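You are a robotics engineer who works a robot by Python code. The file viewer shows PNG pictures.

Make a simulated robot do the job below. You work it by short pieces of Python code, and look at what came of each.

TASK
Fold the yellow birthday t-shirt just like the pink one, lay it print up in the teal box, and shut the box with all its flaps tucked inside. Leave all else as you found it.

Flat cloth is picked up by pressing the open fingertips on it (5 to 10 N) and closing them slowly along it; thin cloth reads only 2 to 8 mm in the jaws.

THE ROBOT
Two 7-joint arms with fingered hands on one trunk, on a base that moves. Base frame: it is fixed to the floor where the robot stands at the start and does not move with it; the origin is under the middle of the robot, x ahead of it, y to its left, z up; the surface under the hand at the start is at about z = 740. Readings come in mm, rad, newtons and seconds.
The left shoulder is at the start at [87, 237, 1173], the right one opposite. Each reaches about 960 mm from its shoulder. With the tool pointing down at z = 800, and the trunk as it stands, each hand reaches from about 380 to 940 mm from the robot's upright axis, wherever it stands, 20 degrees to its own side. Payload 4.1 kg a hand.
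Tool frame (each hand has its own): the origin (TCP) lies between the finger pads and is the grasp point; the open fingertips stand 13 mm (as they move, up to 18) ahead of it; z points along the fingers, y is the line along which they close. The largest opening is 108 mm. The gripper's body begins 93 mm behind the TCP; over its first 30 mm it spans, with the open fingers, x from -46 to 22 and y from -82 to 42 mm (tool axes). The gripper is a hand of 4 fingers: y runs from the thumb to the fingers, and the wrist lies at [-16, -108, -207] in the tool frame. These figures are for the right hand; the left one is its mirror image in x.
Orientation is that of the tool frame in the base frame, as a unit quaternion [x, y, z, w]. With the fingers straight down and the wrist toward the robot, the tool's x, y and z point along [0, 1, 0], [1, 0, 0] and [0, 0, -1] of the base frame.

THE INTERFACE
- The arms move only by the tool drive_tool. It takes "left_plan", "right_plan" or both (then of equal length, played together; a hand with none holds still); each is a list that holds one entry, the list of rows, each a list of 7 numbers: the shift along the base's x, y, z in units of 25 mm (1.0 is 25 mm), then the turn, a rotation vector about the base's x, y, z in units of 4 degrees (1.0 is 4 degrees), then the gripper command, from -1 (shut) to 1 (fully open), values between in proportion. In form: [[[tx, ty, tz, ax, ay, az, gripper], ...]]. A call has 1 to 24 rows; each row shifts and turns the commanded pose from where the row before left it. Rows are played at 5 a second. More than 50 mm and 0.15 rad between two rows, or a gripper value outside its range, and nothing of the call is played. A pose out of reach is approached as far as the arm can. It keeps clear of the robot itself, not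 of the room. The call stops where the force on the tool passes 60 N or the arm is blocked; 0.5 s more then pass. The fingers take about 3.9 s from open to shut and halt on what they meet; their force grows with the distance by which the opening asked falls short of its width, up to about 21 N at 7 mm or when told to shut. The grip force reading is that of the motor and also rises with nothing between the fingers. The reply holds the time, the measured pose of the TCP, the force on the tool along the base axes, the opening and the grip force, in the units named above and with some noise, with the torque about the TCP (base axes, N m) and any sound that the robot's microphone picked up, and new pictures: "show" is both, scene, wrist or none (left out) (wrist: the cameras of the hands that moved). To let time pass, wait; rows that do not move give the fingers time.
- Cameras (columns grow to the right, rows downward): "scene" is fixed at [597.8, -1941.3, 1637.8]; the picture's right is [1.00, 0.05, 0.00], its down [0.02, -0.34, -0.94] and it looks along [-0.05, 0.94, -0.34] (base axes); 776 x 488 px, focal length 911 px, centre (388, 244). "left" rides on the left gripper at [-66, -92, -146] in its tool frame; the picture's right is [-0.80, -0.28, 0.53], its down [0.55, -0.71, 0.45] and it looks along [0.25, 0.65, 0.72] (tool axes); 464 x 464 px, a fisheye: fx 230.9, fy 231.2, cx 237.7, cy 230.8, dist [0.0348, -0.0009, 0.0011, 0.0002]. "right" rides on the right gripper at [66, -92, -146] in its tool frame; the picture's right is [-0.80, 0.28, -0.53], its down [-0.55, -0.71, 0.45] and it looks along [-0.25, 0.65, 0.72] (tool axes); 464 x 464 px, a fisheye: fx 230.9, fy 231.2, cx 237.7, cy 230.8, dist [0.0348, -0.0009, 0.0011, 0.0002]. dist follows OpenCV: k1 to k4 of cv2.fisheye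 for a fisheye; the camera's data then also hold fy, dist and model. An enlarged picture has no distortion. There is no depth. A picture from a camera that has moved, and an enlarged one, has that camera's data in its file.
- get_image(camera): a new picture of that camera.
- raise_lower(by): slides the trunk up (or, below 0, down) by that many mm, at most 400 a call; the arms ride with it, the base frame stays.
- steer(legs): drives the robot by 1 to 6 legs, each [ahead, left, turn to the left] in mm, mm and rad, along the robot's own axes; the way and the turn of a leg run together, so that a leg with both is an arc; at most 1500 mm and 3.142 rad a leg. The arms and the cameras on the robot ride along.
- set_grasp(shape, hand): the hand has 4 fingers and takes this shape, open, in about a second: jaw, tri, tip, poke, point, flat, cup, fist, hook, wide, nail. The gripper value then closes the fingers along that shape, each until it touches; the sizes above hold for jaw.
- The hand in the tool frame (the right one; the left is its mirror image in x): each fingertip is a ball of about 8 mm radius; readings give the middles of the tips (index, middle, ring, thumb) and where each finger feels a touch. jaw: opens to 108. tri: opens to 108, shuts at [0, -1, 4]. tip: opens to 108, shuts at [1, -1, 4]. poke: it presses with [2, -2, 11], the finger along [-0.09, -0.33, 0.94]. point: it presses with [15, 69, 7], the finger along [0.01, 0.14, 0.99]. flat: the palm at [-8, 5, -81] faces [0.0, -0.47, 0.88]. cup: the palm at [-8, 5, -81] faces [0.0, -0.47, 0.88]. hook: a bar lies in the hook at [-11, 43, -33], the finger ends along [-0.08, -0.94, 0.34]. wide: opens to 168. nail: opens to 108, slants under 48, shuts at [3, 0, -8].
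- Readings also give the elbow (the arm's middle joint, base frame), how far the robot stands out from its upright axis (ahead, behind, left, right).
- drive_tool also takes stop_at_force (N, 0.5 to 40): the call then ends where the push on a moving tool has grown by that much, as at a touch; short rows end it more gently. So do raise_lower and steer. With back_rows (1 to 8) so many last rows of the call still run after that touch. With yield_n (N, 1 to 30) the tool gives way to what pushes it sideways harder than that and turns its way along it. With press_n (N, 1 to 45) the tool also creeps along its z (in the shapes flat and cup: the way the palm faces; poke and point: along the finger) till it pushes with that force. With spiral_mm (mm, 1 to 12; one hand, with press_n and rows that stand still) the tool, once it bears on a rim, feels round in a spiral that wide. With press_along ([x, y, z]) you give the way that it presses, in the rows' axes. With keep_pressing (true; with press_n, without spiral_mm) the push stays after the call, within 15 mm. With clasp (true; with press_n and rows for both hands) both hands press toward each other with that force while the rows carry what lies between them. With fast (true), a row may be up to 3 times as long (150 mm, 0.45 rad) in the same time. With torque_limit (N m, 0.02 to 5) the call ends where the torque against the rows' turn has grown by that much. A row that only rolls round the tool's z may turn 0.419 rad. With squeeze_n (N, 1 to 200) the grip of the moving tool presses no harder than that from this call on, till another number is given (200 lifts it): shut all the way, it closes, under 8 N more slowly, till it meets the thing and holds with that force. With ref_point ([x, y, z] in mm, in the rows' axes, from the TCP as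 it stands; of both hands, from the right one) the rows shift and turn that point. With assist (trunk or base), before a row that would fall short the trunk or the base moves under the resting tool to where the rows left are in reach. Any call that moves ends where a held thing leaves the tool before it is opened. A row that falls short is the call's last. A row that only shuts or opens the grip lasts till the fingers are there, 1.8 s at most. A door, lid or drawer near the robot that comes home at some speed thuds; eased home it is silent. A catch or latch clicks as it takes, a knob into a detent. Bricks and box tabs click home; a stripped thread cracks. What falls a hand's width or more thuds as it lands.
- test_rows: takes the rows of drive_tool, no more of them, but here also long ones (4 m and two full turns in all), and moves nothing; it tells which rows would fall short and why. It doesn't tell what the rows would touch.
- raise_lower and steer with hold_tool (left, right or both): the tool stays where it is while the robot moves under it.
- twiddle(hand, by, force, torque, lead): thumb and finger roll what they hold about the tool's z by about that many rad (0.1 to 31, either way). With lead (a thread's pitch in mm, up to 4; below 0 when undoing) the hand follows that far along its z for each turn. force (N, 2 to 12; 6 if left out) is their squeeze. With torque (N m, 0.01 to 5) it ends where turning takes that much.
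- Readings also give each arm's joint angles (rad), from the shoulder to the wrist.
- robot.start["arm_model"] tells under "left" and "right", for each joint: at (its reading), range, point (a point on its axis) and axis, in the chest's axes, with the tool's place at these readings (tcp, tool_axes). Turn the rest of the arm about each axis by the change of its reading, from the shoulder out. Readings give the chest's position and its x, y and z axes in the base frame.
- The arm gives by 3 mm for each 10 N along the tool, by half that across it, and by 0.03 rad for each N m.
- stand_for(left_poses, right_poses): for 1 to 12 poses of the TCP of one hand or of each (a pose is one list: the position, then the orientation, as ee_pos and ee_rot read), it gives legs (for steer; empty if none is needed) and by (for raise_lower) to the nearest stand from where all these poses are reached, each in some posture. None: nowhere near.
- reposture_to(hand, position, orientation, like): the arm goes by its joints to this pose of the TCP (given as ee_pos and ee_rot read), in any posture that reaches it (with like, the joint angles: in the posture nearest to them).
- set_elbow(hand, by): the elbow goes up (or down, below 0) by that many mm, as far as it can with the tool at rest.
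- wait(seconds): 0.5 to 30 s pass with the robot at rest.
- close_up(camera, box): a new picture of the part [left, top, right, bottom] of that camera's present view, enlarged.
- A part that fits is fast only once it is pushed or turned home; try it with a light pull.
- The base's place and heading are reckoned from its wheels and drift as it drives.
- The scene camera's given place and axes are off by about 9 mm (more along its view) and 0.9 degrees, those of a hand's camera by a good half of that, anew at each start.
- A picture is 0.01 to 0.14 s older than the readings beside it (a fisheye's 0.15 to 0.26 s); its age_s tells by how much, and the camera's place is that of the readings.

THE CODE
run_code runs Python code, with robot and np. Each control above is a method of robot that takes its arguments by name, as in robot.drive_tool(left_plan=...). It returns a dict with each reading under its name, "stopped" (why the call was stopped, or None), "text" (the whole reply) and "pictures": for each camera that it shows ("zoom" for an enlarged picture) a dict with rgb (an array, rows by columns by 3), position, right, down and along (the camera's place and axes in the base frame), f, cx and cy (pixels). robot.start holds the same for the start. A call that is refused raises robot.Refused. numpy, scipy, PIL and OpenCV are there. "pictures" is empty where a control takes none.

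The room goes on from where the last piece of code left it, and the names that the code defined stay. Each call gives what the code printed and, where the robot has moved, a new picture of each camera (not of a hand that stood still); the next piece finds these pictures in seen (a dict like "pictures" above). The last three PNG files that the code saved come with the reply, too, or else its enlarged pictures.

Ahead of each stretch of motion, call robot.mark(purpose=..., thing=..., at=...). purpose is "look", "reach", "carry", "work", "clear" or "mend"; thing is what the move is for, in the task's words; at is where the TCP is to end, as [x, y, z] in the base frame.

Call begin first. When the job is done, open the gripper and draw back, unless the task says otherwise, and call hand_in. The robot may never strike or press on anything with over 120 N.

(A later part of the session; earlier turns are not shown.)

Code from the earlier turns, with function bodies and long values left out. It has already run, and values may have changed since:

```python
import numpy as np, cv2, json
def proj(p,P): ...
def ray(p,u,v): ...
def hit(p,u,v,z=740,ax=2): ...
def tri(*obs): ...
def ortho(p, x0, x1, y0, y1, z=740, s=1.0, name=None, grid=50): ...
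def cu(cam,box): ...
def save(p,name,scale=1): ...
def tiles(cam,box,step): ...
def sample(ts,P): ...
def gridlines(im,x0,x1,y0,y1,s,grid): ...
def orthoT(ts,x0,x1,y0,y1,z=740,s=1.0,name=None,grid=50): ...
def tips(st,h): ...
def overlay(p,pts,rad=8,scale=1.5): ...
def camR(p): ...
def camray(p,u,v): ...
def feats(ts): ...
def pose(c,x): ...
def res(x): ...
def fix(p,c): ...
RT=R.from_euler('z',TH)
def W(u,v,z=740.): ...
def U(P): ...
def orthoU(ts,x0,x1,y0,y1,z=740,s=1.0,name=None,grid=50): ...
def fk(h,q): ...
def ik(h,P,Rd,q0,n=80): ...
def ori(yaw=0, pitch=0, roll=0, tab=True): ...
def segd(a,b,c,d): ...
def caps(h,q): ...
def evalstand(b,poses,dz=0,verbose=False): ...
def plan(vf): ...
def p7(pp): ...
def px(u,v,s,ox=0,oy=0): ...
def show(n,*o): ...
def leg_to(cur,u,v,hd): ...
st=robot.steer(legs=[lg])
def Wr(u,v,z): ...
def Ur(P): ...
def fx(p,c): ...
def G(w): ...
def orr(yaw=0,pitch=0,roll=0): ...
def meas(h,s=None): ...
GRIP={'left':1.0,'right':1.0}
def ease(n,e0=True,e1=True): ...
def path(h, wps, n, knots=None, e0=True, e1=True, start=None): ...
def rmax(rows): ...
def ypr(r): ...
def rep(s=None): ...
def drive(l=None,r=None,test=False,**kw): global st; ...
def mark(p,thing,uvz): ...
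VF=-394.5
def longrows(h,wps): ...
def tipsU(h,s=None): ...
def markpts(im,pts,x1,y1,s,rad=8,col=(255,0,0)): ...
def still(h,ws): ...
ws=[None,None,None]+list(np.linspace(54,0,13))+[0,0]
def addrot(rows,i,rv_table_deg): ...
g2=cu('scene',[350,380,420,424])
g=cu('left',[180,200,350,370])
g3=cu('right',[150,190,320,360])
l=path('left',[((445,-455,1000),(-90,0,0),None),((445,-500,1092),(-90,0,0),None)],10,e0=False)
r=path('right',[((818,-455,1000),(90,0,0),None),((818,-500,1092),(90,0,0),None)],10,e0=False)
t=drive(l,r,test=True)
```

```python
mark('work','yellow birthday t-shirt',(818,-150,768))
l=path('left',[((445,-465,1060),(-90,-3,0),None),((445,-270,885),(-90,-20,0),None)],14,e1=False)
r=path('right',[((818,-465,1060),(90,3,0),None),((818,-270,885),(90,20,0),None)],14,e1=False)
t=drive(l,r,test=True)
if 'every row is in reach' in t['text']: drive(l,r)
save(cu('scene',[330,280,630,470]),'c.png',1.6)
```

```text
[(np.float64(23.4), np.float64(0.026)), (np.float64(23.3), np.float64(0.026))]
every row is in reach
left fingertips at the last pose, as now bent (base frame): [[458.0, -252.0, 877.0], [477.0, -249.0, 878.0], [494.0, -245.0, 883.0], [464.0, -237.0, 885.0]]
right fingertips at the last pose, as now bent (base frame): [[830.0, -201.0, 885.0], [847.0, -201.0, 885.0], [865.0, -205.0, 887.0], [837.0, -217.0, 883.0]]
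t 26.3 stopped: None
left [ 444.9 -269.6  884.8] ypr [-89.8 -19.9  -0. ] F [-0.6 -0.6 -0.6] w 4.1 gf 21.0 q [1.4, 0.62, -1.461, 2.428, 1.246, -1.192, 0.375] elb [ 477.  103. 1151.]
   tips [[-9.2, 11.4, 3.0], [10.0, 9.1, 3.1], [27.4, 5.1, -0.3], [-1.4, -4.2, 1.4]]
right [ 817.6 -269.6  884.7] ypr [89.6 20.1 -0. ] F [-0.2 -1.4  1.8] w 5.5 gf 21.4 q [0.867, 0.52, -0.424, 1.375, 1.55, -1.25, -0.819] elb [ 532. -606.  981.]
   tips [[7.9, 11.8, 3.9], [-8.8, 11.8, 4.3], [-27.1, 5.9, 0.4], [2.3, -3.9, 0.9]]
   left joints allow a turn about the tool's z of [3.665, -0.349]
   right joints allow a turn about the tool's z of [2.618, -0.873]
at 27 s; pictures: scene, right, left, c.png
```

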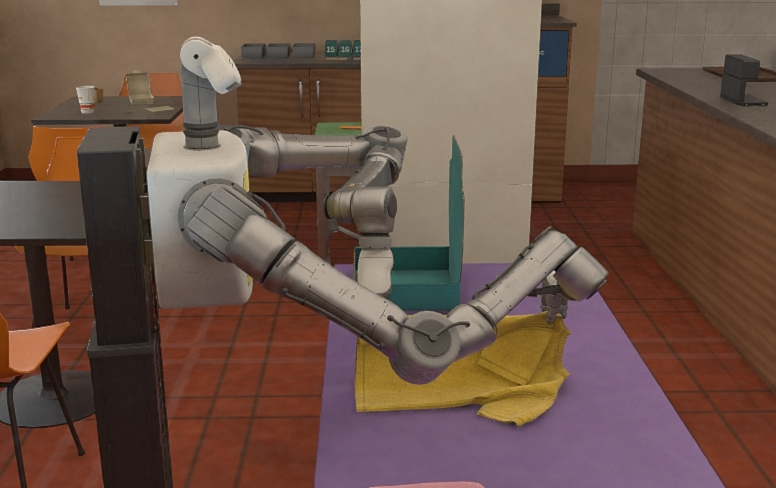

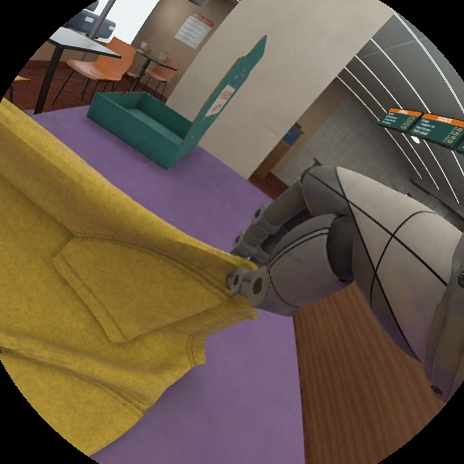

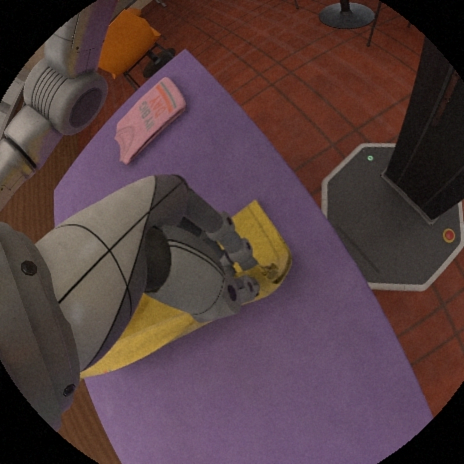

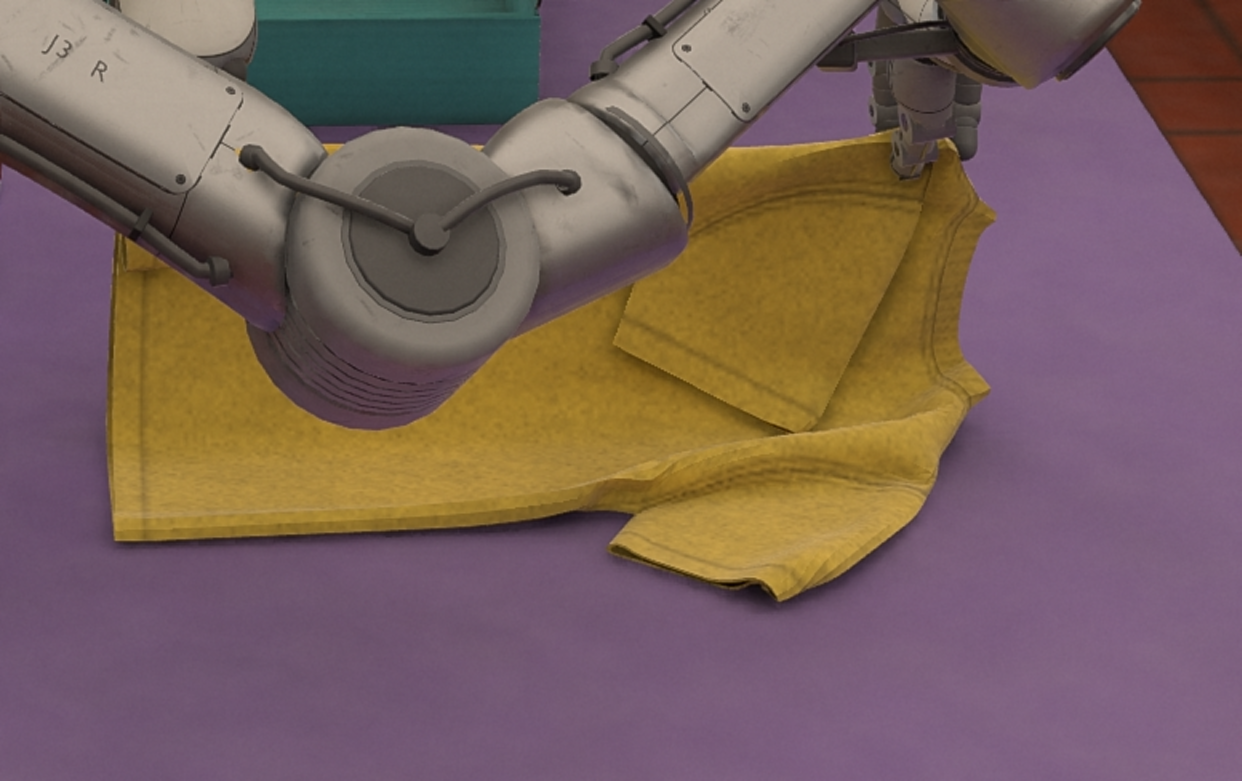

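```python
def scene_top(name='a.png',z=742,box=(380,920,-560,-40),s=2,grid=20,pxbox=[335,300,615,465]):
    ts=fx(tiles('scene',pxbox,150),'scene'); return orthoU(ts,*box,z=z,s=s,name=name,grid=grid),ts
a,_=scene_top()
tr=fx(tiles('right',[0,200,260,464],150),'right'); orthoU(tr,380,920,-560,-40,z=742,s=2,name='b.png',grid=20)
save(cu('right',[0,270,194,464]),'c.png',2)
```

```text
at 27 s; pictures: a.png, b.png, c.png
```

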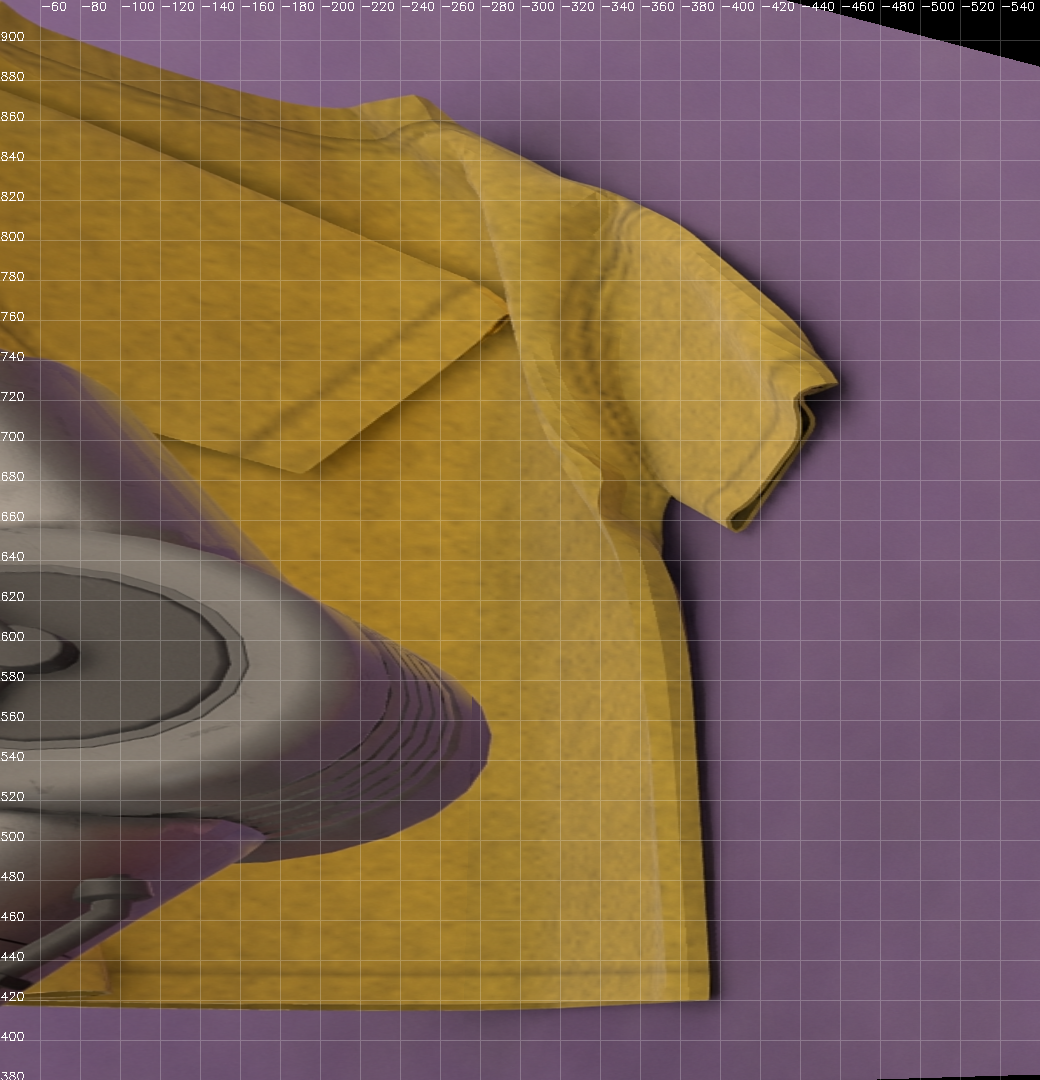

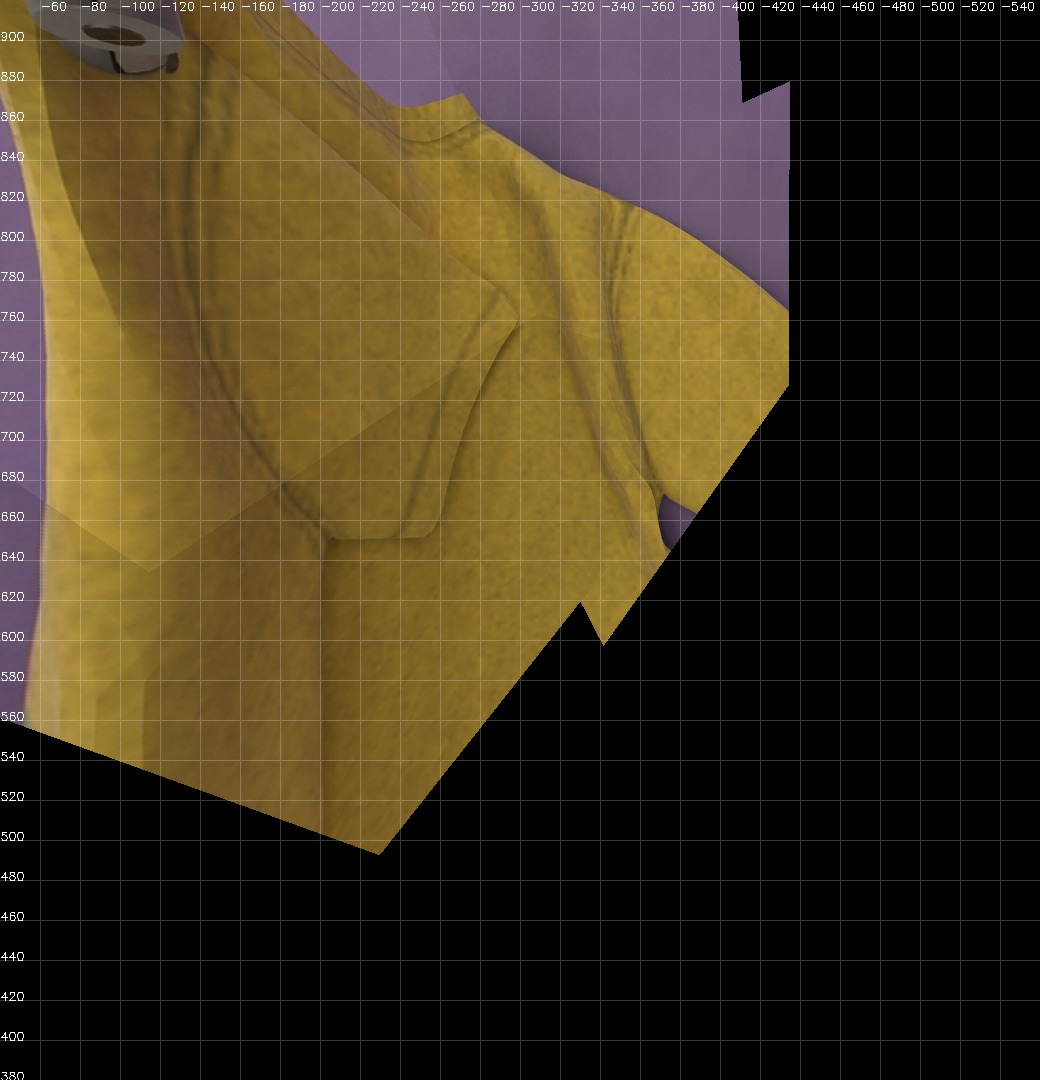

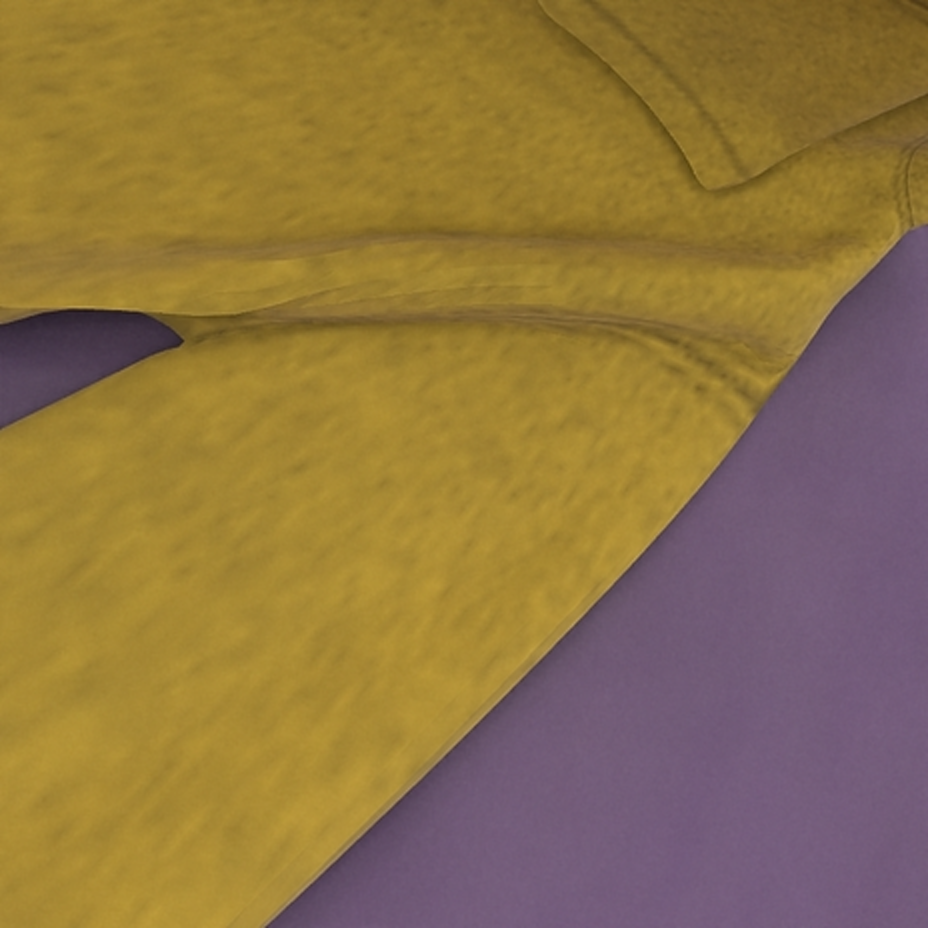

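```python
l=path('left',[((445,-185,805),(-90,-30,0),None),((445,-132,774),(-90,-35,0),None)],10,e0=False)
r=path('right',[((819,-185,805),(90,30,0),None),((819,-132,774),(90,35,0),None)],10,e0=False)
t=drive(l,r,test=True)
if 'every row is in reach' in t['text']: drive(l,r)
a,_=scene_top()
save(cu('scene',[330,280,630,470]),'c.png',1.6)
```

```text
[(np.float64(19.9), np.float64(0.029)), (np.float64(19.9), np.float64(0.029))]
every row is in reach
left fingertips at the last pose, as now bent (base frame): [[448.0, -112.0, 764.0], [466.0, -109.0, 766.0], [483.0, -106.0, 771.0], [454.0, -100.0, 774.0]]
right fingertips at the last pose, as now bent (base frame): [[820.0, -64.0, 778.0], [837.0, -64.0, 777.0], [856.0, -69.0, 778.0], [828.0, -78.0, 772.0]]
t 30.0 stopped: None
left [ 445.6 -131.9  774.3] ypr [-90.2 -35.   -0.1] F [ 0.1 -1.5 -0.9] w 4.1 gf 21.1 q [1.253, 0.763, -1.724, 2.388, 1.038, -1.267, 0.218] elb [ 435.  164. 1110.]
   tips [[-9.2, 11.4, 3.0], [10.0, 9.1, 3.1], [27.4, 5.1, -0.3], [-2.6, -5.1, 1.2]]
right [ 820.4 -132.7  774.4] ypr [90.3 34.8 -0.3] F [-1.   0.3  0.5] w 5.5 gf 20.9 q [0.927, 0.173, -0.335, 0.798, 1.663, -1.086, -1.354] elb [ 525. -475.  961.]
   tips [[7.8, 12.5, 4.4], [-8.8, 11.8, 4.3], [-27.1, 5.9, 0.4], [2.3, -3.9, 0.9]]
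   left joints allow a turn about the tool's z of [3.665, -1.222]
   right joints allow a turn about the tool's z of [1.92, 0.0]
at 30 s; pictures: scene, right, left, a.png, c.png
```

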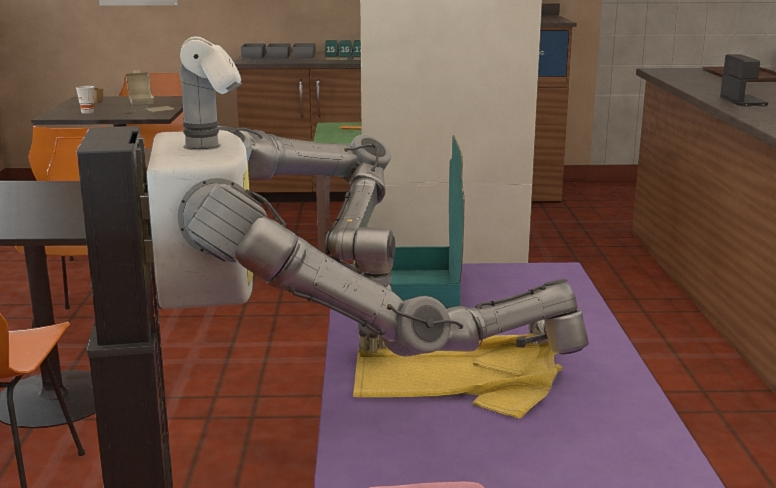

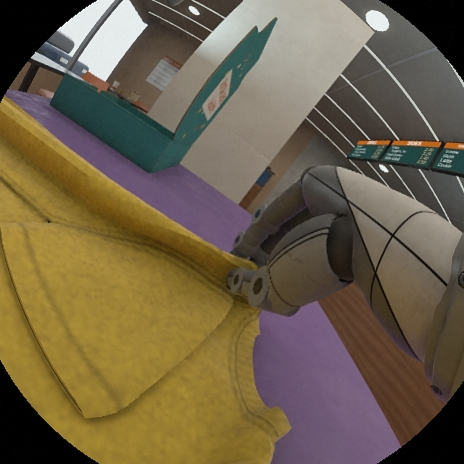

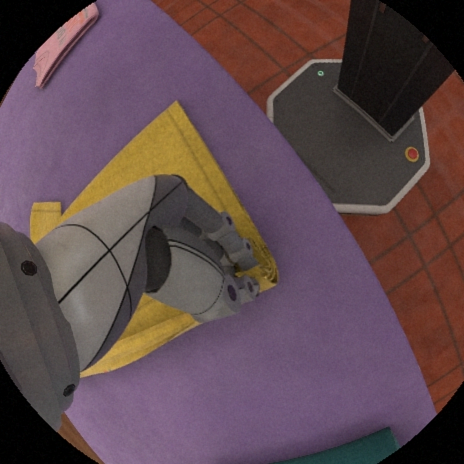

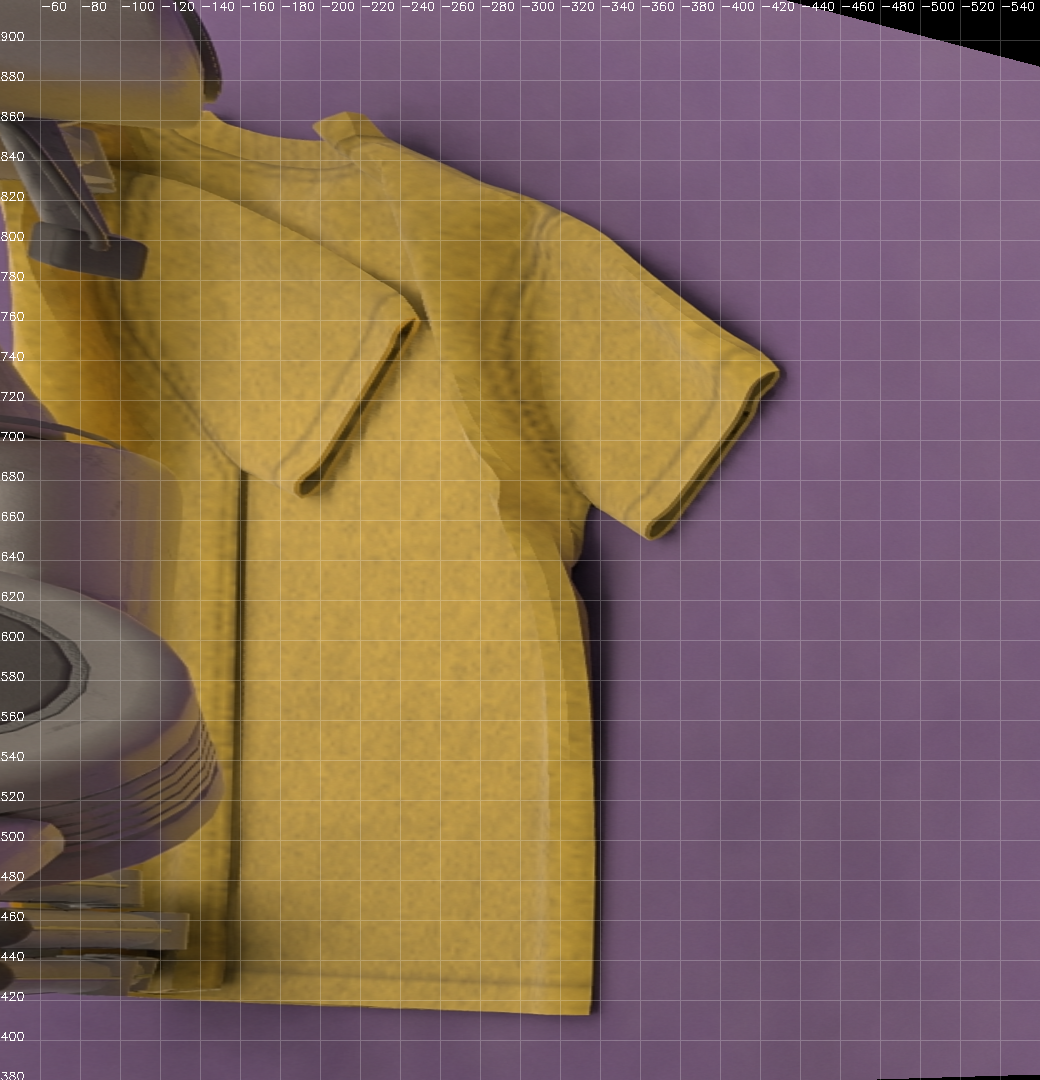

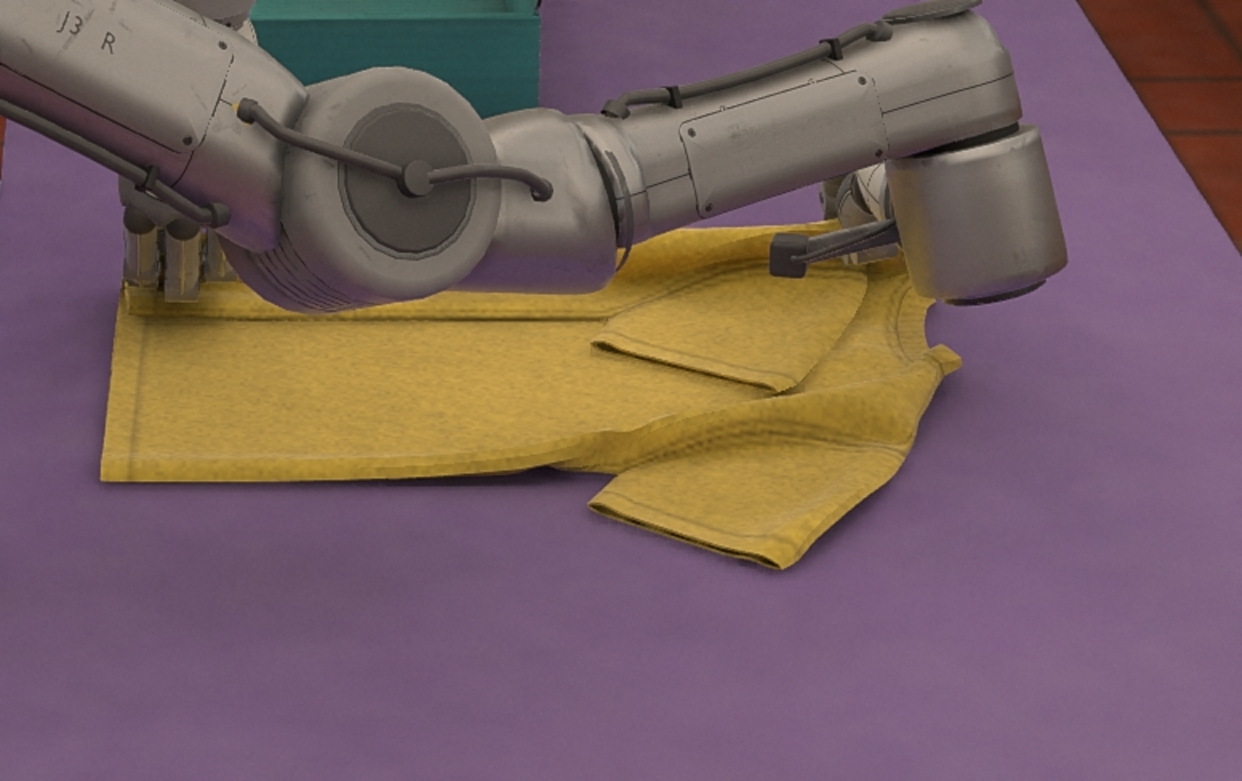

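```python
mark('clear','yellow birthday t-shirt',(800,-190,850))
ws=[12,20,27,32,32]
l=still('left',ws);r=still('right',ws)
GRIP['left']=GRIP['right']=G(32)
l+=path('left',[((445,-143,805),(-90,-28,0),36),((440,-225,850),(-90,-8,0),44)],9,knots=[0.4,1])
r+=path('right',[((818,-143,805),(90,28,0),36),((770,-270,860),(90,8,0),44)],9,knots=[0.4,1])
drive(l,r)
a,_=scene_top()
save(cu('scene',[330,280,630,470]),'c.png',1.6)
```

```text
t 34.7 stopped: None
left [ 440.1 -225.6  849.6] ypr [-89.9  -8.1   0.2] F [-0.3 -0.1 -0.8] w 44.1 gf 0.1 q [1.215, 0.848, -1.515, 2.498, 1.068, -0.956, 0.213] elb [ 415.  190. 1116.]
   tips [[-9.4, 29.1, 3.7], [10.4, 29.3, 4.1], [27.9, 30.7, -0.6], [2.8, -29.7, 2.9]]
right [ 769.3 -271.   860.1] ypr [89.8  8.3  0. ] F [0.  1.9 0.9] w 43.8 gf 0.1 q [0.829, 0.557, -0.552, 1.587, 1.386, -1.29, -0.597] elb [ 523. -622.  973.]
   tips [[8.7, 28.6, 3.8], [-10.1, 28.5, 4.2], [-28.1, 29.7, 0.5], [-2.1, -29.9, 3.1]]
   left joints allow a turn about the tool's z of [3.84, 0.0]
   right joints allow a turn about the tool's z of [2.269, -2.443]
at 35 s; pictures: scene, right, left, a.png, c.png
```

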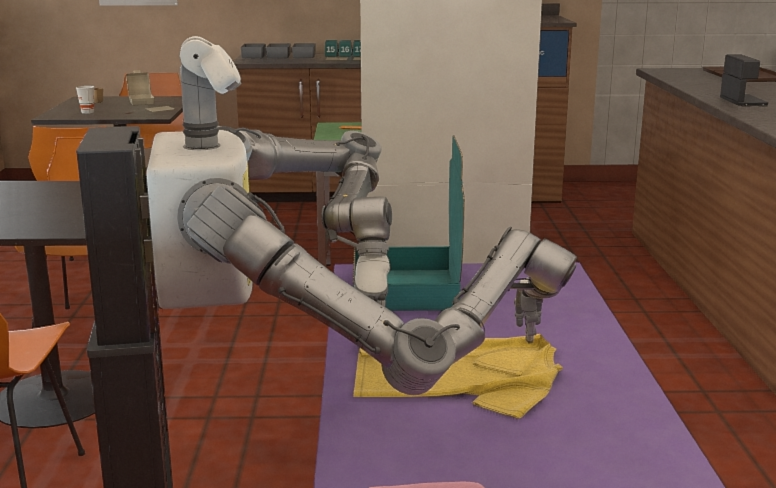

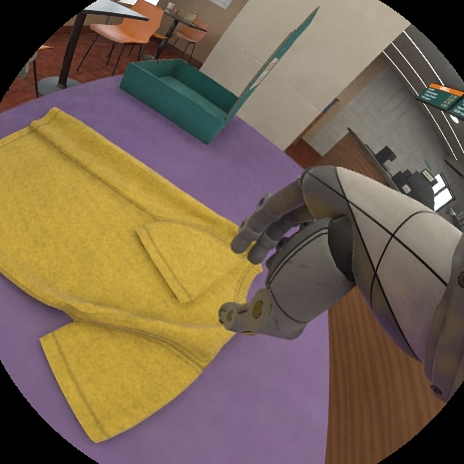

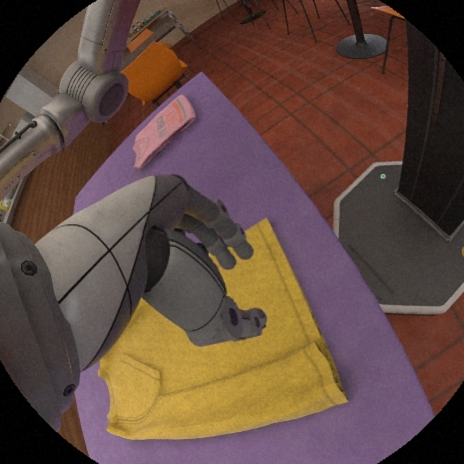

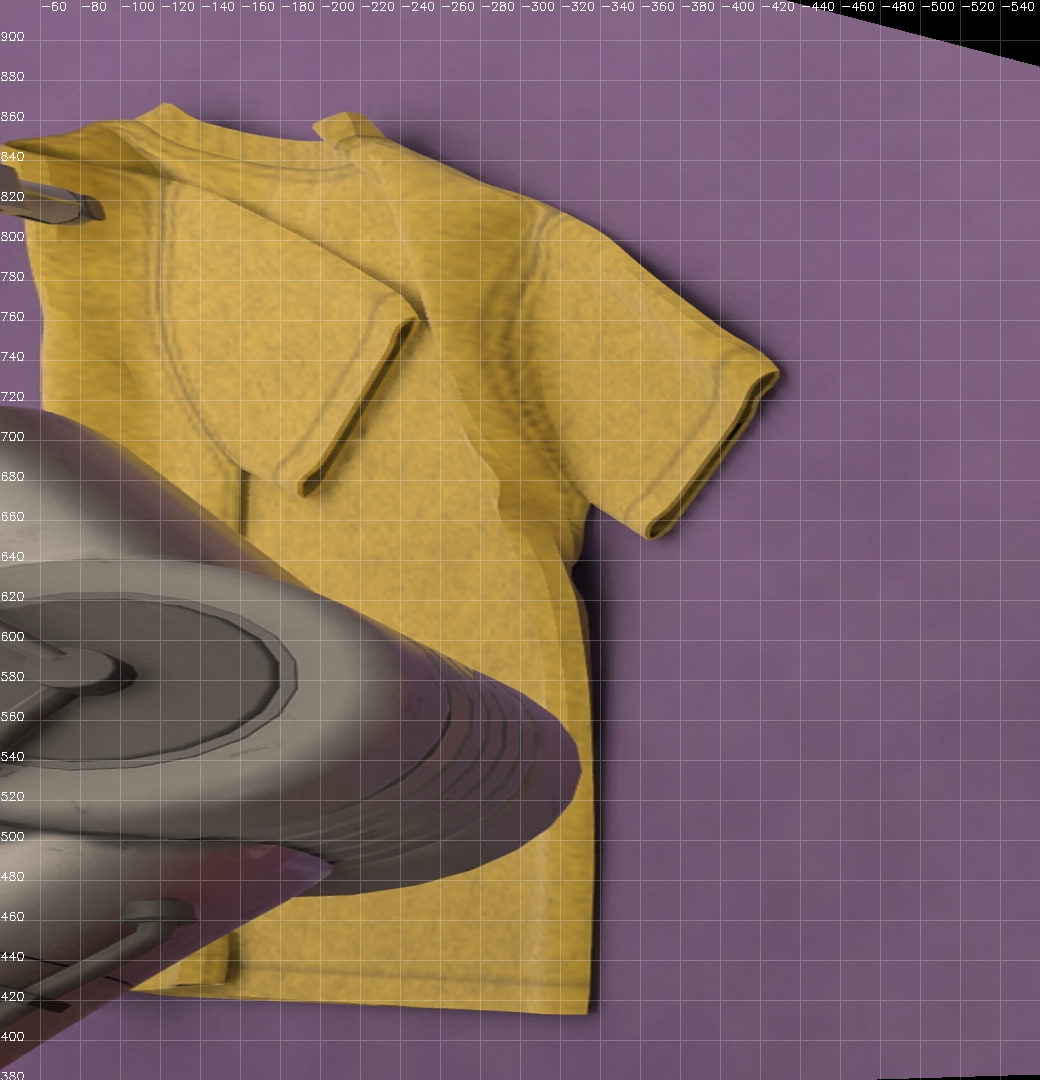

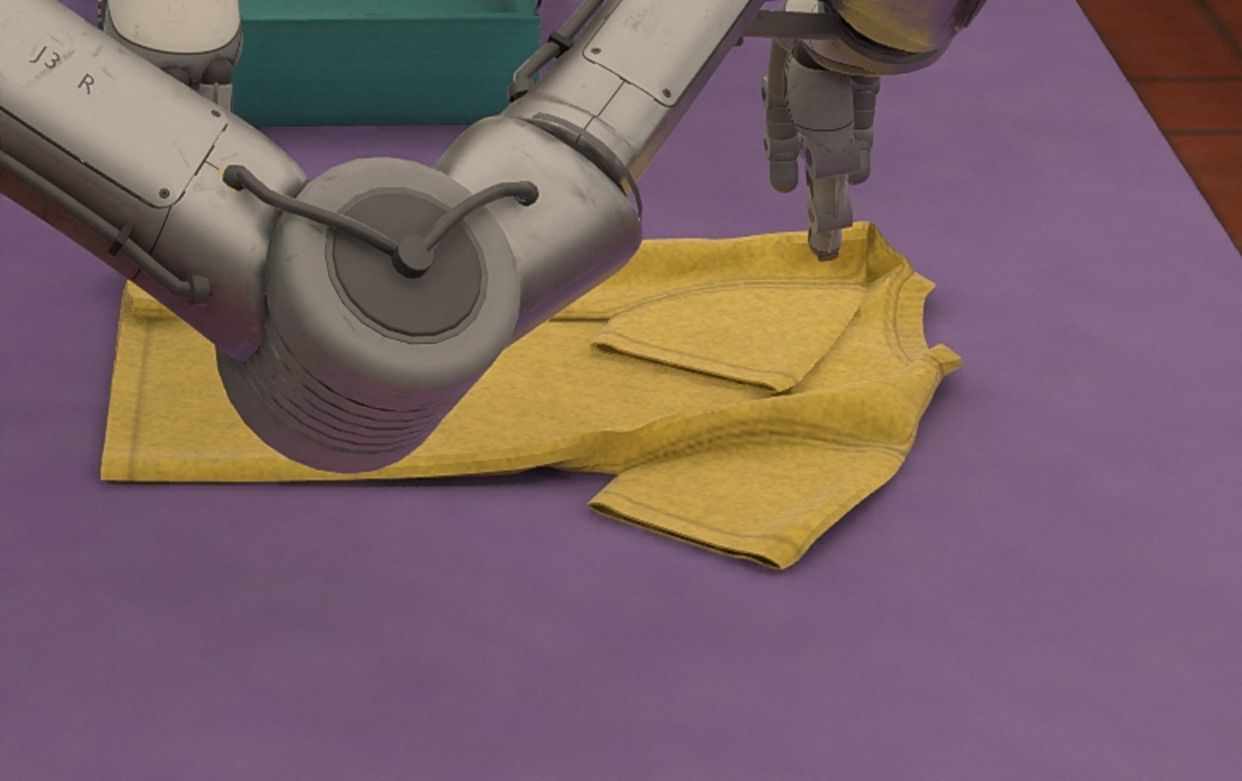

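```python
tl=fx(tiles('left',[90,210,360,450],130),'left'); orthoU(tl,380,920,-500,-20,z=744,s=2,name='a.png',grid=20)
tr=fx(tiles('right',[0,90,270,450],130),'right'); orthoU(tr,380,920,-500,-20,z=744,s=2,name='b.png',grid=20)
g=cu('left',[90,340,200,450]);g2=cu('left',[260,310,370,420]);g3=cu('right',[10,90,120,200]);g4=cu('right',[30,260,230,460])
save(np.vstack([np.hstack([g['rgb'],g2['rgb']]),np.hstack([g3['rgb'],g4['rgb']])]),'c.png',1.4)
```

```text
at 35 s; pictures: a.png, b.png, c.png
```

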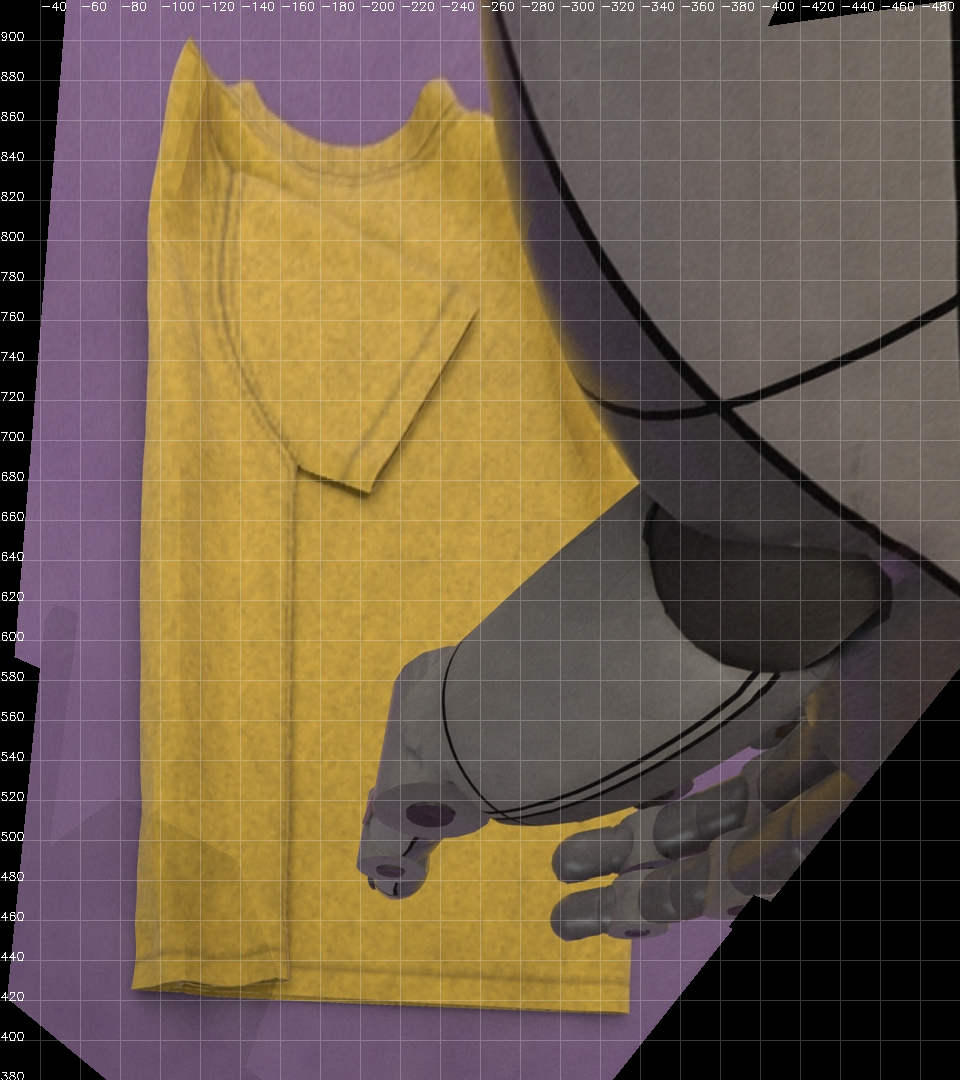

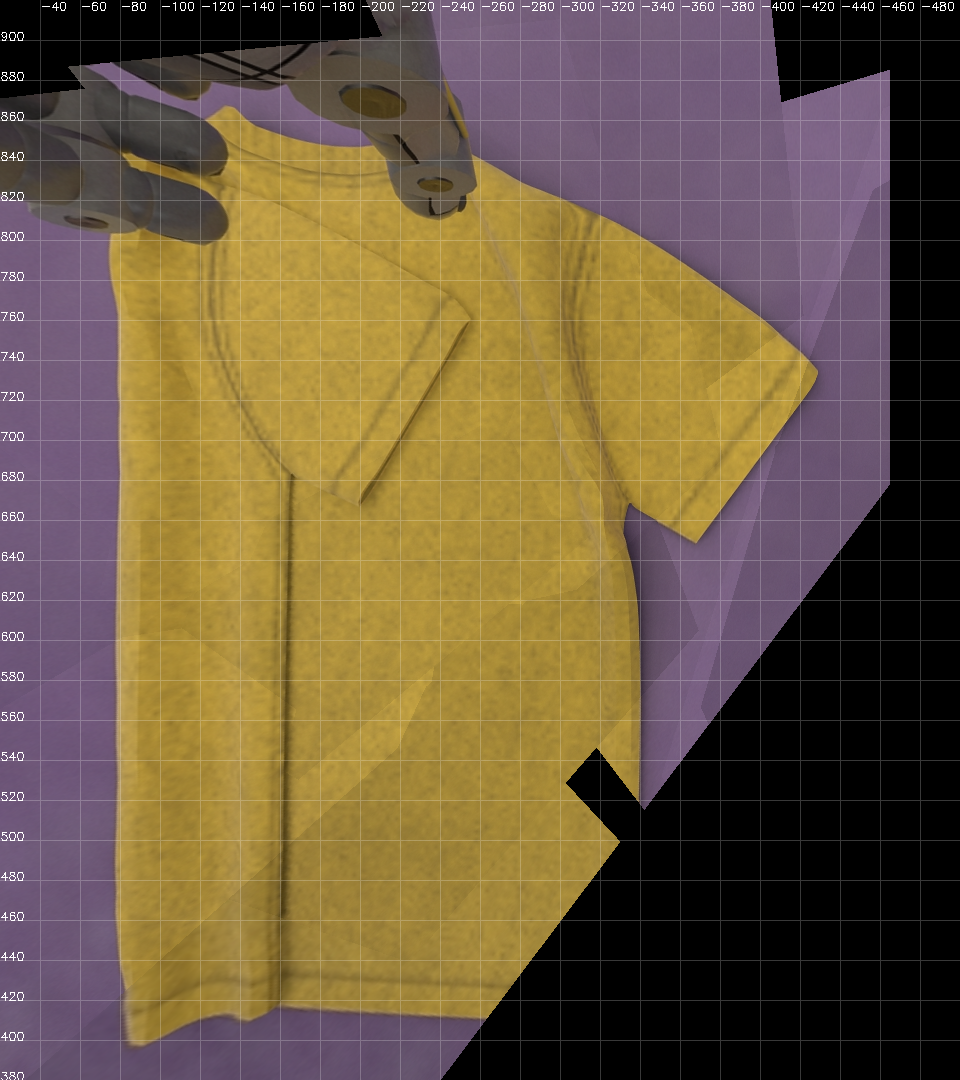

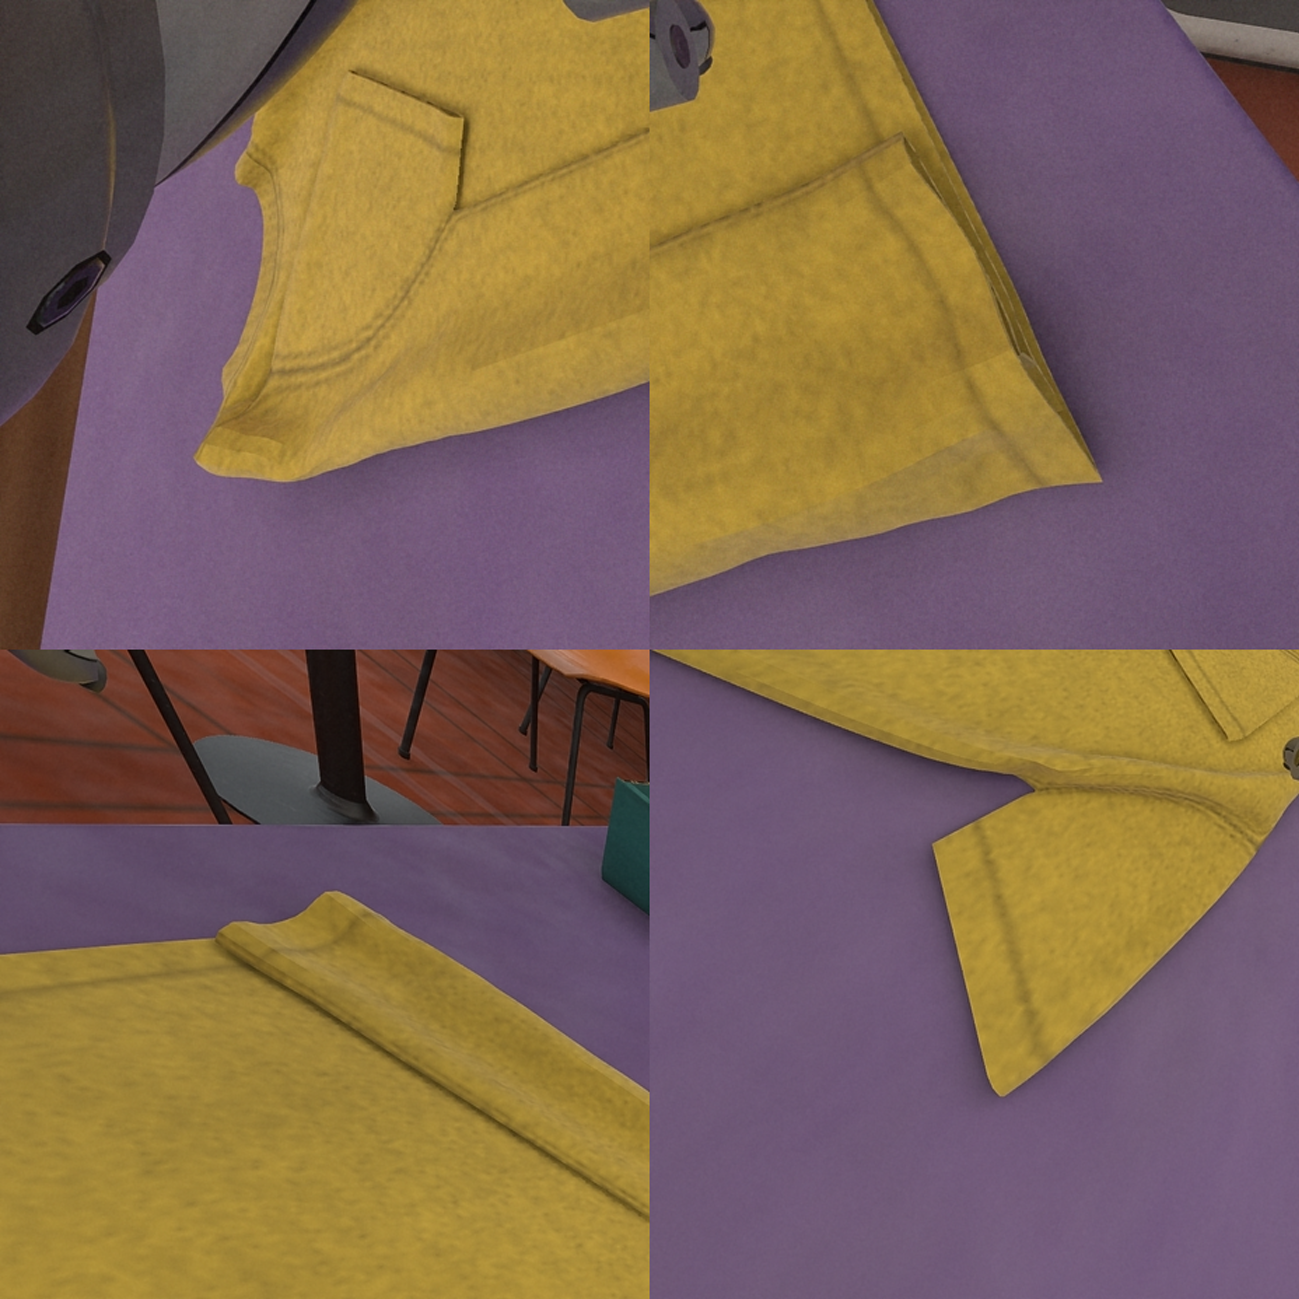

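```python
l=path('left',[((434,-298,800),(-92,0,0),32),((433,-307,762),(-92.5,2,0),30)],9,knots=[0.68,1])
r=path('right',[((732,-378,805),(88,2,0),34),((727,-391,762),(87.5,2,0),32)],9,knots=[0.68,1])
seqL=[((433,-307,753),(-92.5,2,0)),((435,-265,786),(-92.5,15,0)),((437,-225,768),(-92.5,40,0))]
seqR=[((727,-391,753),(87.5,2,0)),((741,-272,850),(87.5,-10,0)),((751,-152,776),(87.5,-30,0))]
t=drive(longrows('left',seqL),longrows('right',seqR),test=True)
t2=drive(l,r,test=True)
if 'every row is in reach' in t['text'] and 'every row is in reach' in t2['text']:
    mark('reach','yellow birthday t-shirt',(727,-391,755))
    drive(l,r)
    a=markpts(orthoU(fx(seen['right'],'right'),630,810,-470,-290,z=743,s=3,grid=20),tipsU('right'),810,-290,3)
    b=markpts(orthoU(fx(seen['left'],'left'),380,560,-400,-220,z=743,s=3,grid=20),tipsU('left'),560,-220,3)
    save(np.hstack([a,b]),'a.png')
```

```text
[(np.float64(126.5), np.float64(0.436)), (np.float64(166.3), np.float64(0.349))]
every row is in reach
left fingertips at the last pose, as now bent (base frame): [[446.0, -222.0, 784.0], [465.0, -222.0, 784.0], [483.0, -219.0, 787.0], [456.0, -176.0, 746.0]]
right fingertips at the last pose, as now bent (base frame): [[752.0, -76.0, 758.0], [771.0, -76.0, 758.0], [789.0, -72.0, 761.0], [765.0, -127.0, 788.0]]
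[(np.float64(19.4), np.float64(0.029)), (np.float64(28.6), np.float64(0.023))]
every row is in reach
left fingertips at the last pose, as now bent (base frame): [[449.0, -308.0, 759.0], [468.0, -309.0, 759.0], [486.0, -308.0, 763.0], [458.0, -249.0, 758.0]]
right fingertips at the last pose, as now bent (base frame): [[746.0, -311.0, 759.0], [765.0, -310.0, 759.0], [783.0, -308.0, 763.0], [760.0, -369.0, 758.0]]
t 37.6 stopped: None
left [ 432.7 -307.4  762.1] ypr [-92.6   1.8  -0. ] F [-0.7 -0.3  0.1] w 29.9 gf 0.1 q [0.993, 0.641, -1.58, 2.288, 0.838, -0.81, 0.138] elb [ 409.  143. 1009.]
   tips [[-7.9, 22.0, 4.5], [10.0, 23.1, 5.3], [28.3, 22.7, 0.5], [1.0, -24.0, 3.2]]
right [ 727.4 -390.3  762.5] ypr [87.7  1.7  0.4] F [-2.1  0.1  2.9] w 31.3 gf 0.1 q [0.585, 0.712, -0.552, 1.712, 1.342, -1.26, -0.675] elb [ 458. -705.  939.]
   tips [[9.2, 23.6, 4.5], [-9.8, 23.5, 4.1], [-27.0, 23.5, 0.1], [-1.4, -24.7, 2.8]]
   left joints allow a turn about the tool's z of [4.014, -2.094]
   right joints allow a turn about the tool's z of [2.618, -2.793]
at 38 s; pictures: scene, right, left, a.png
```

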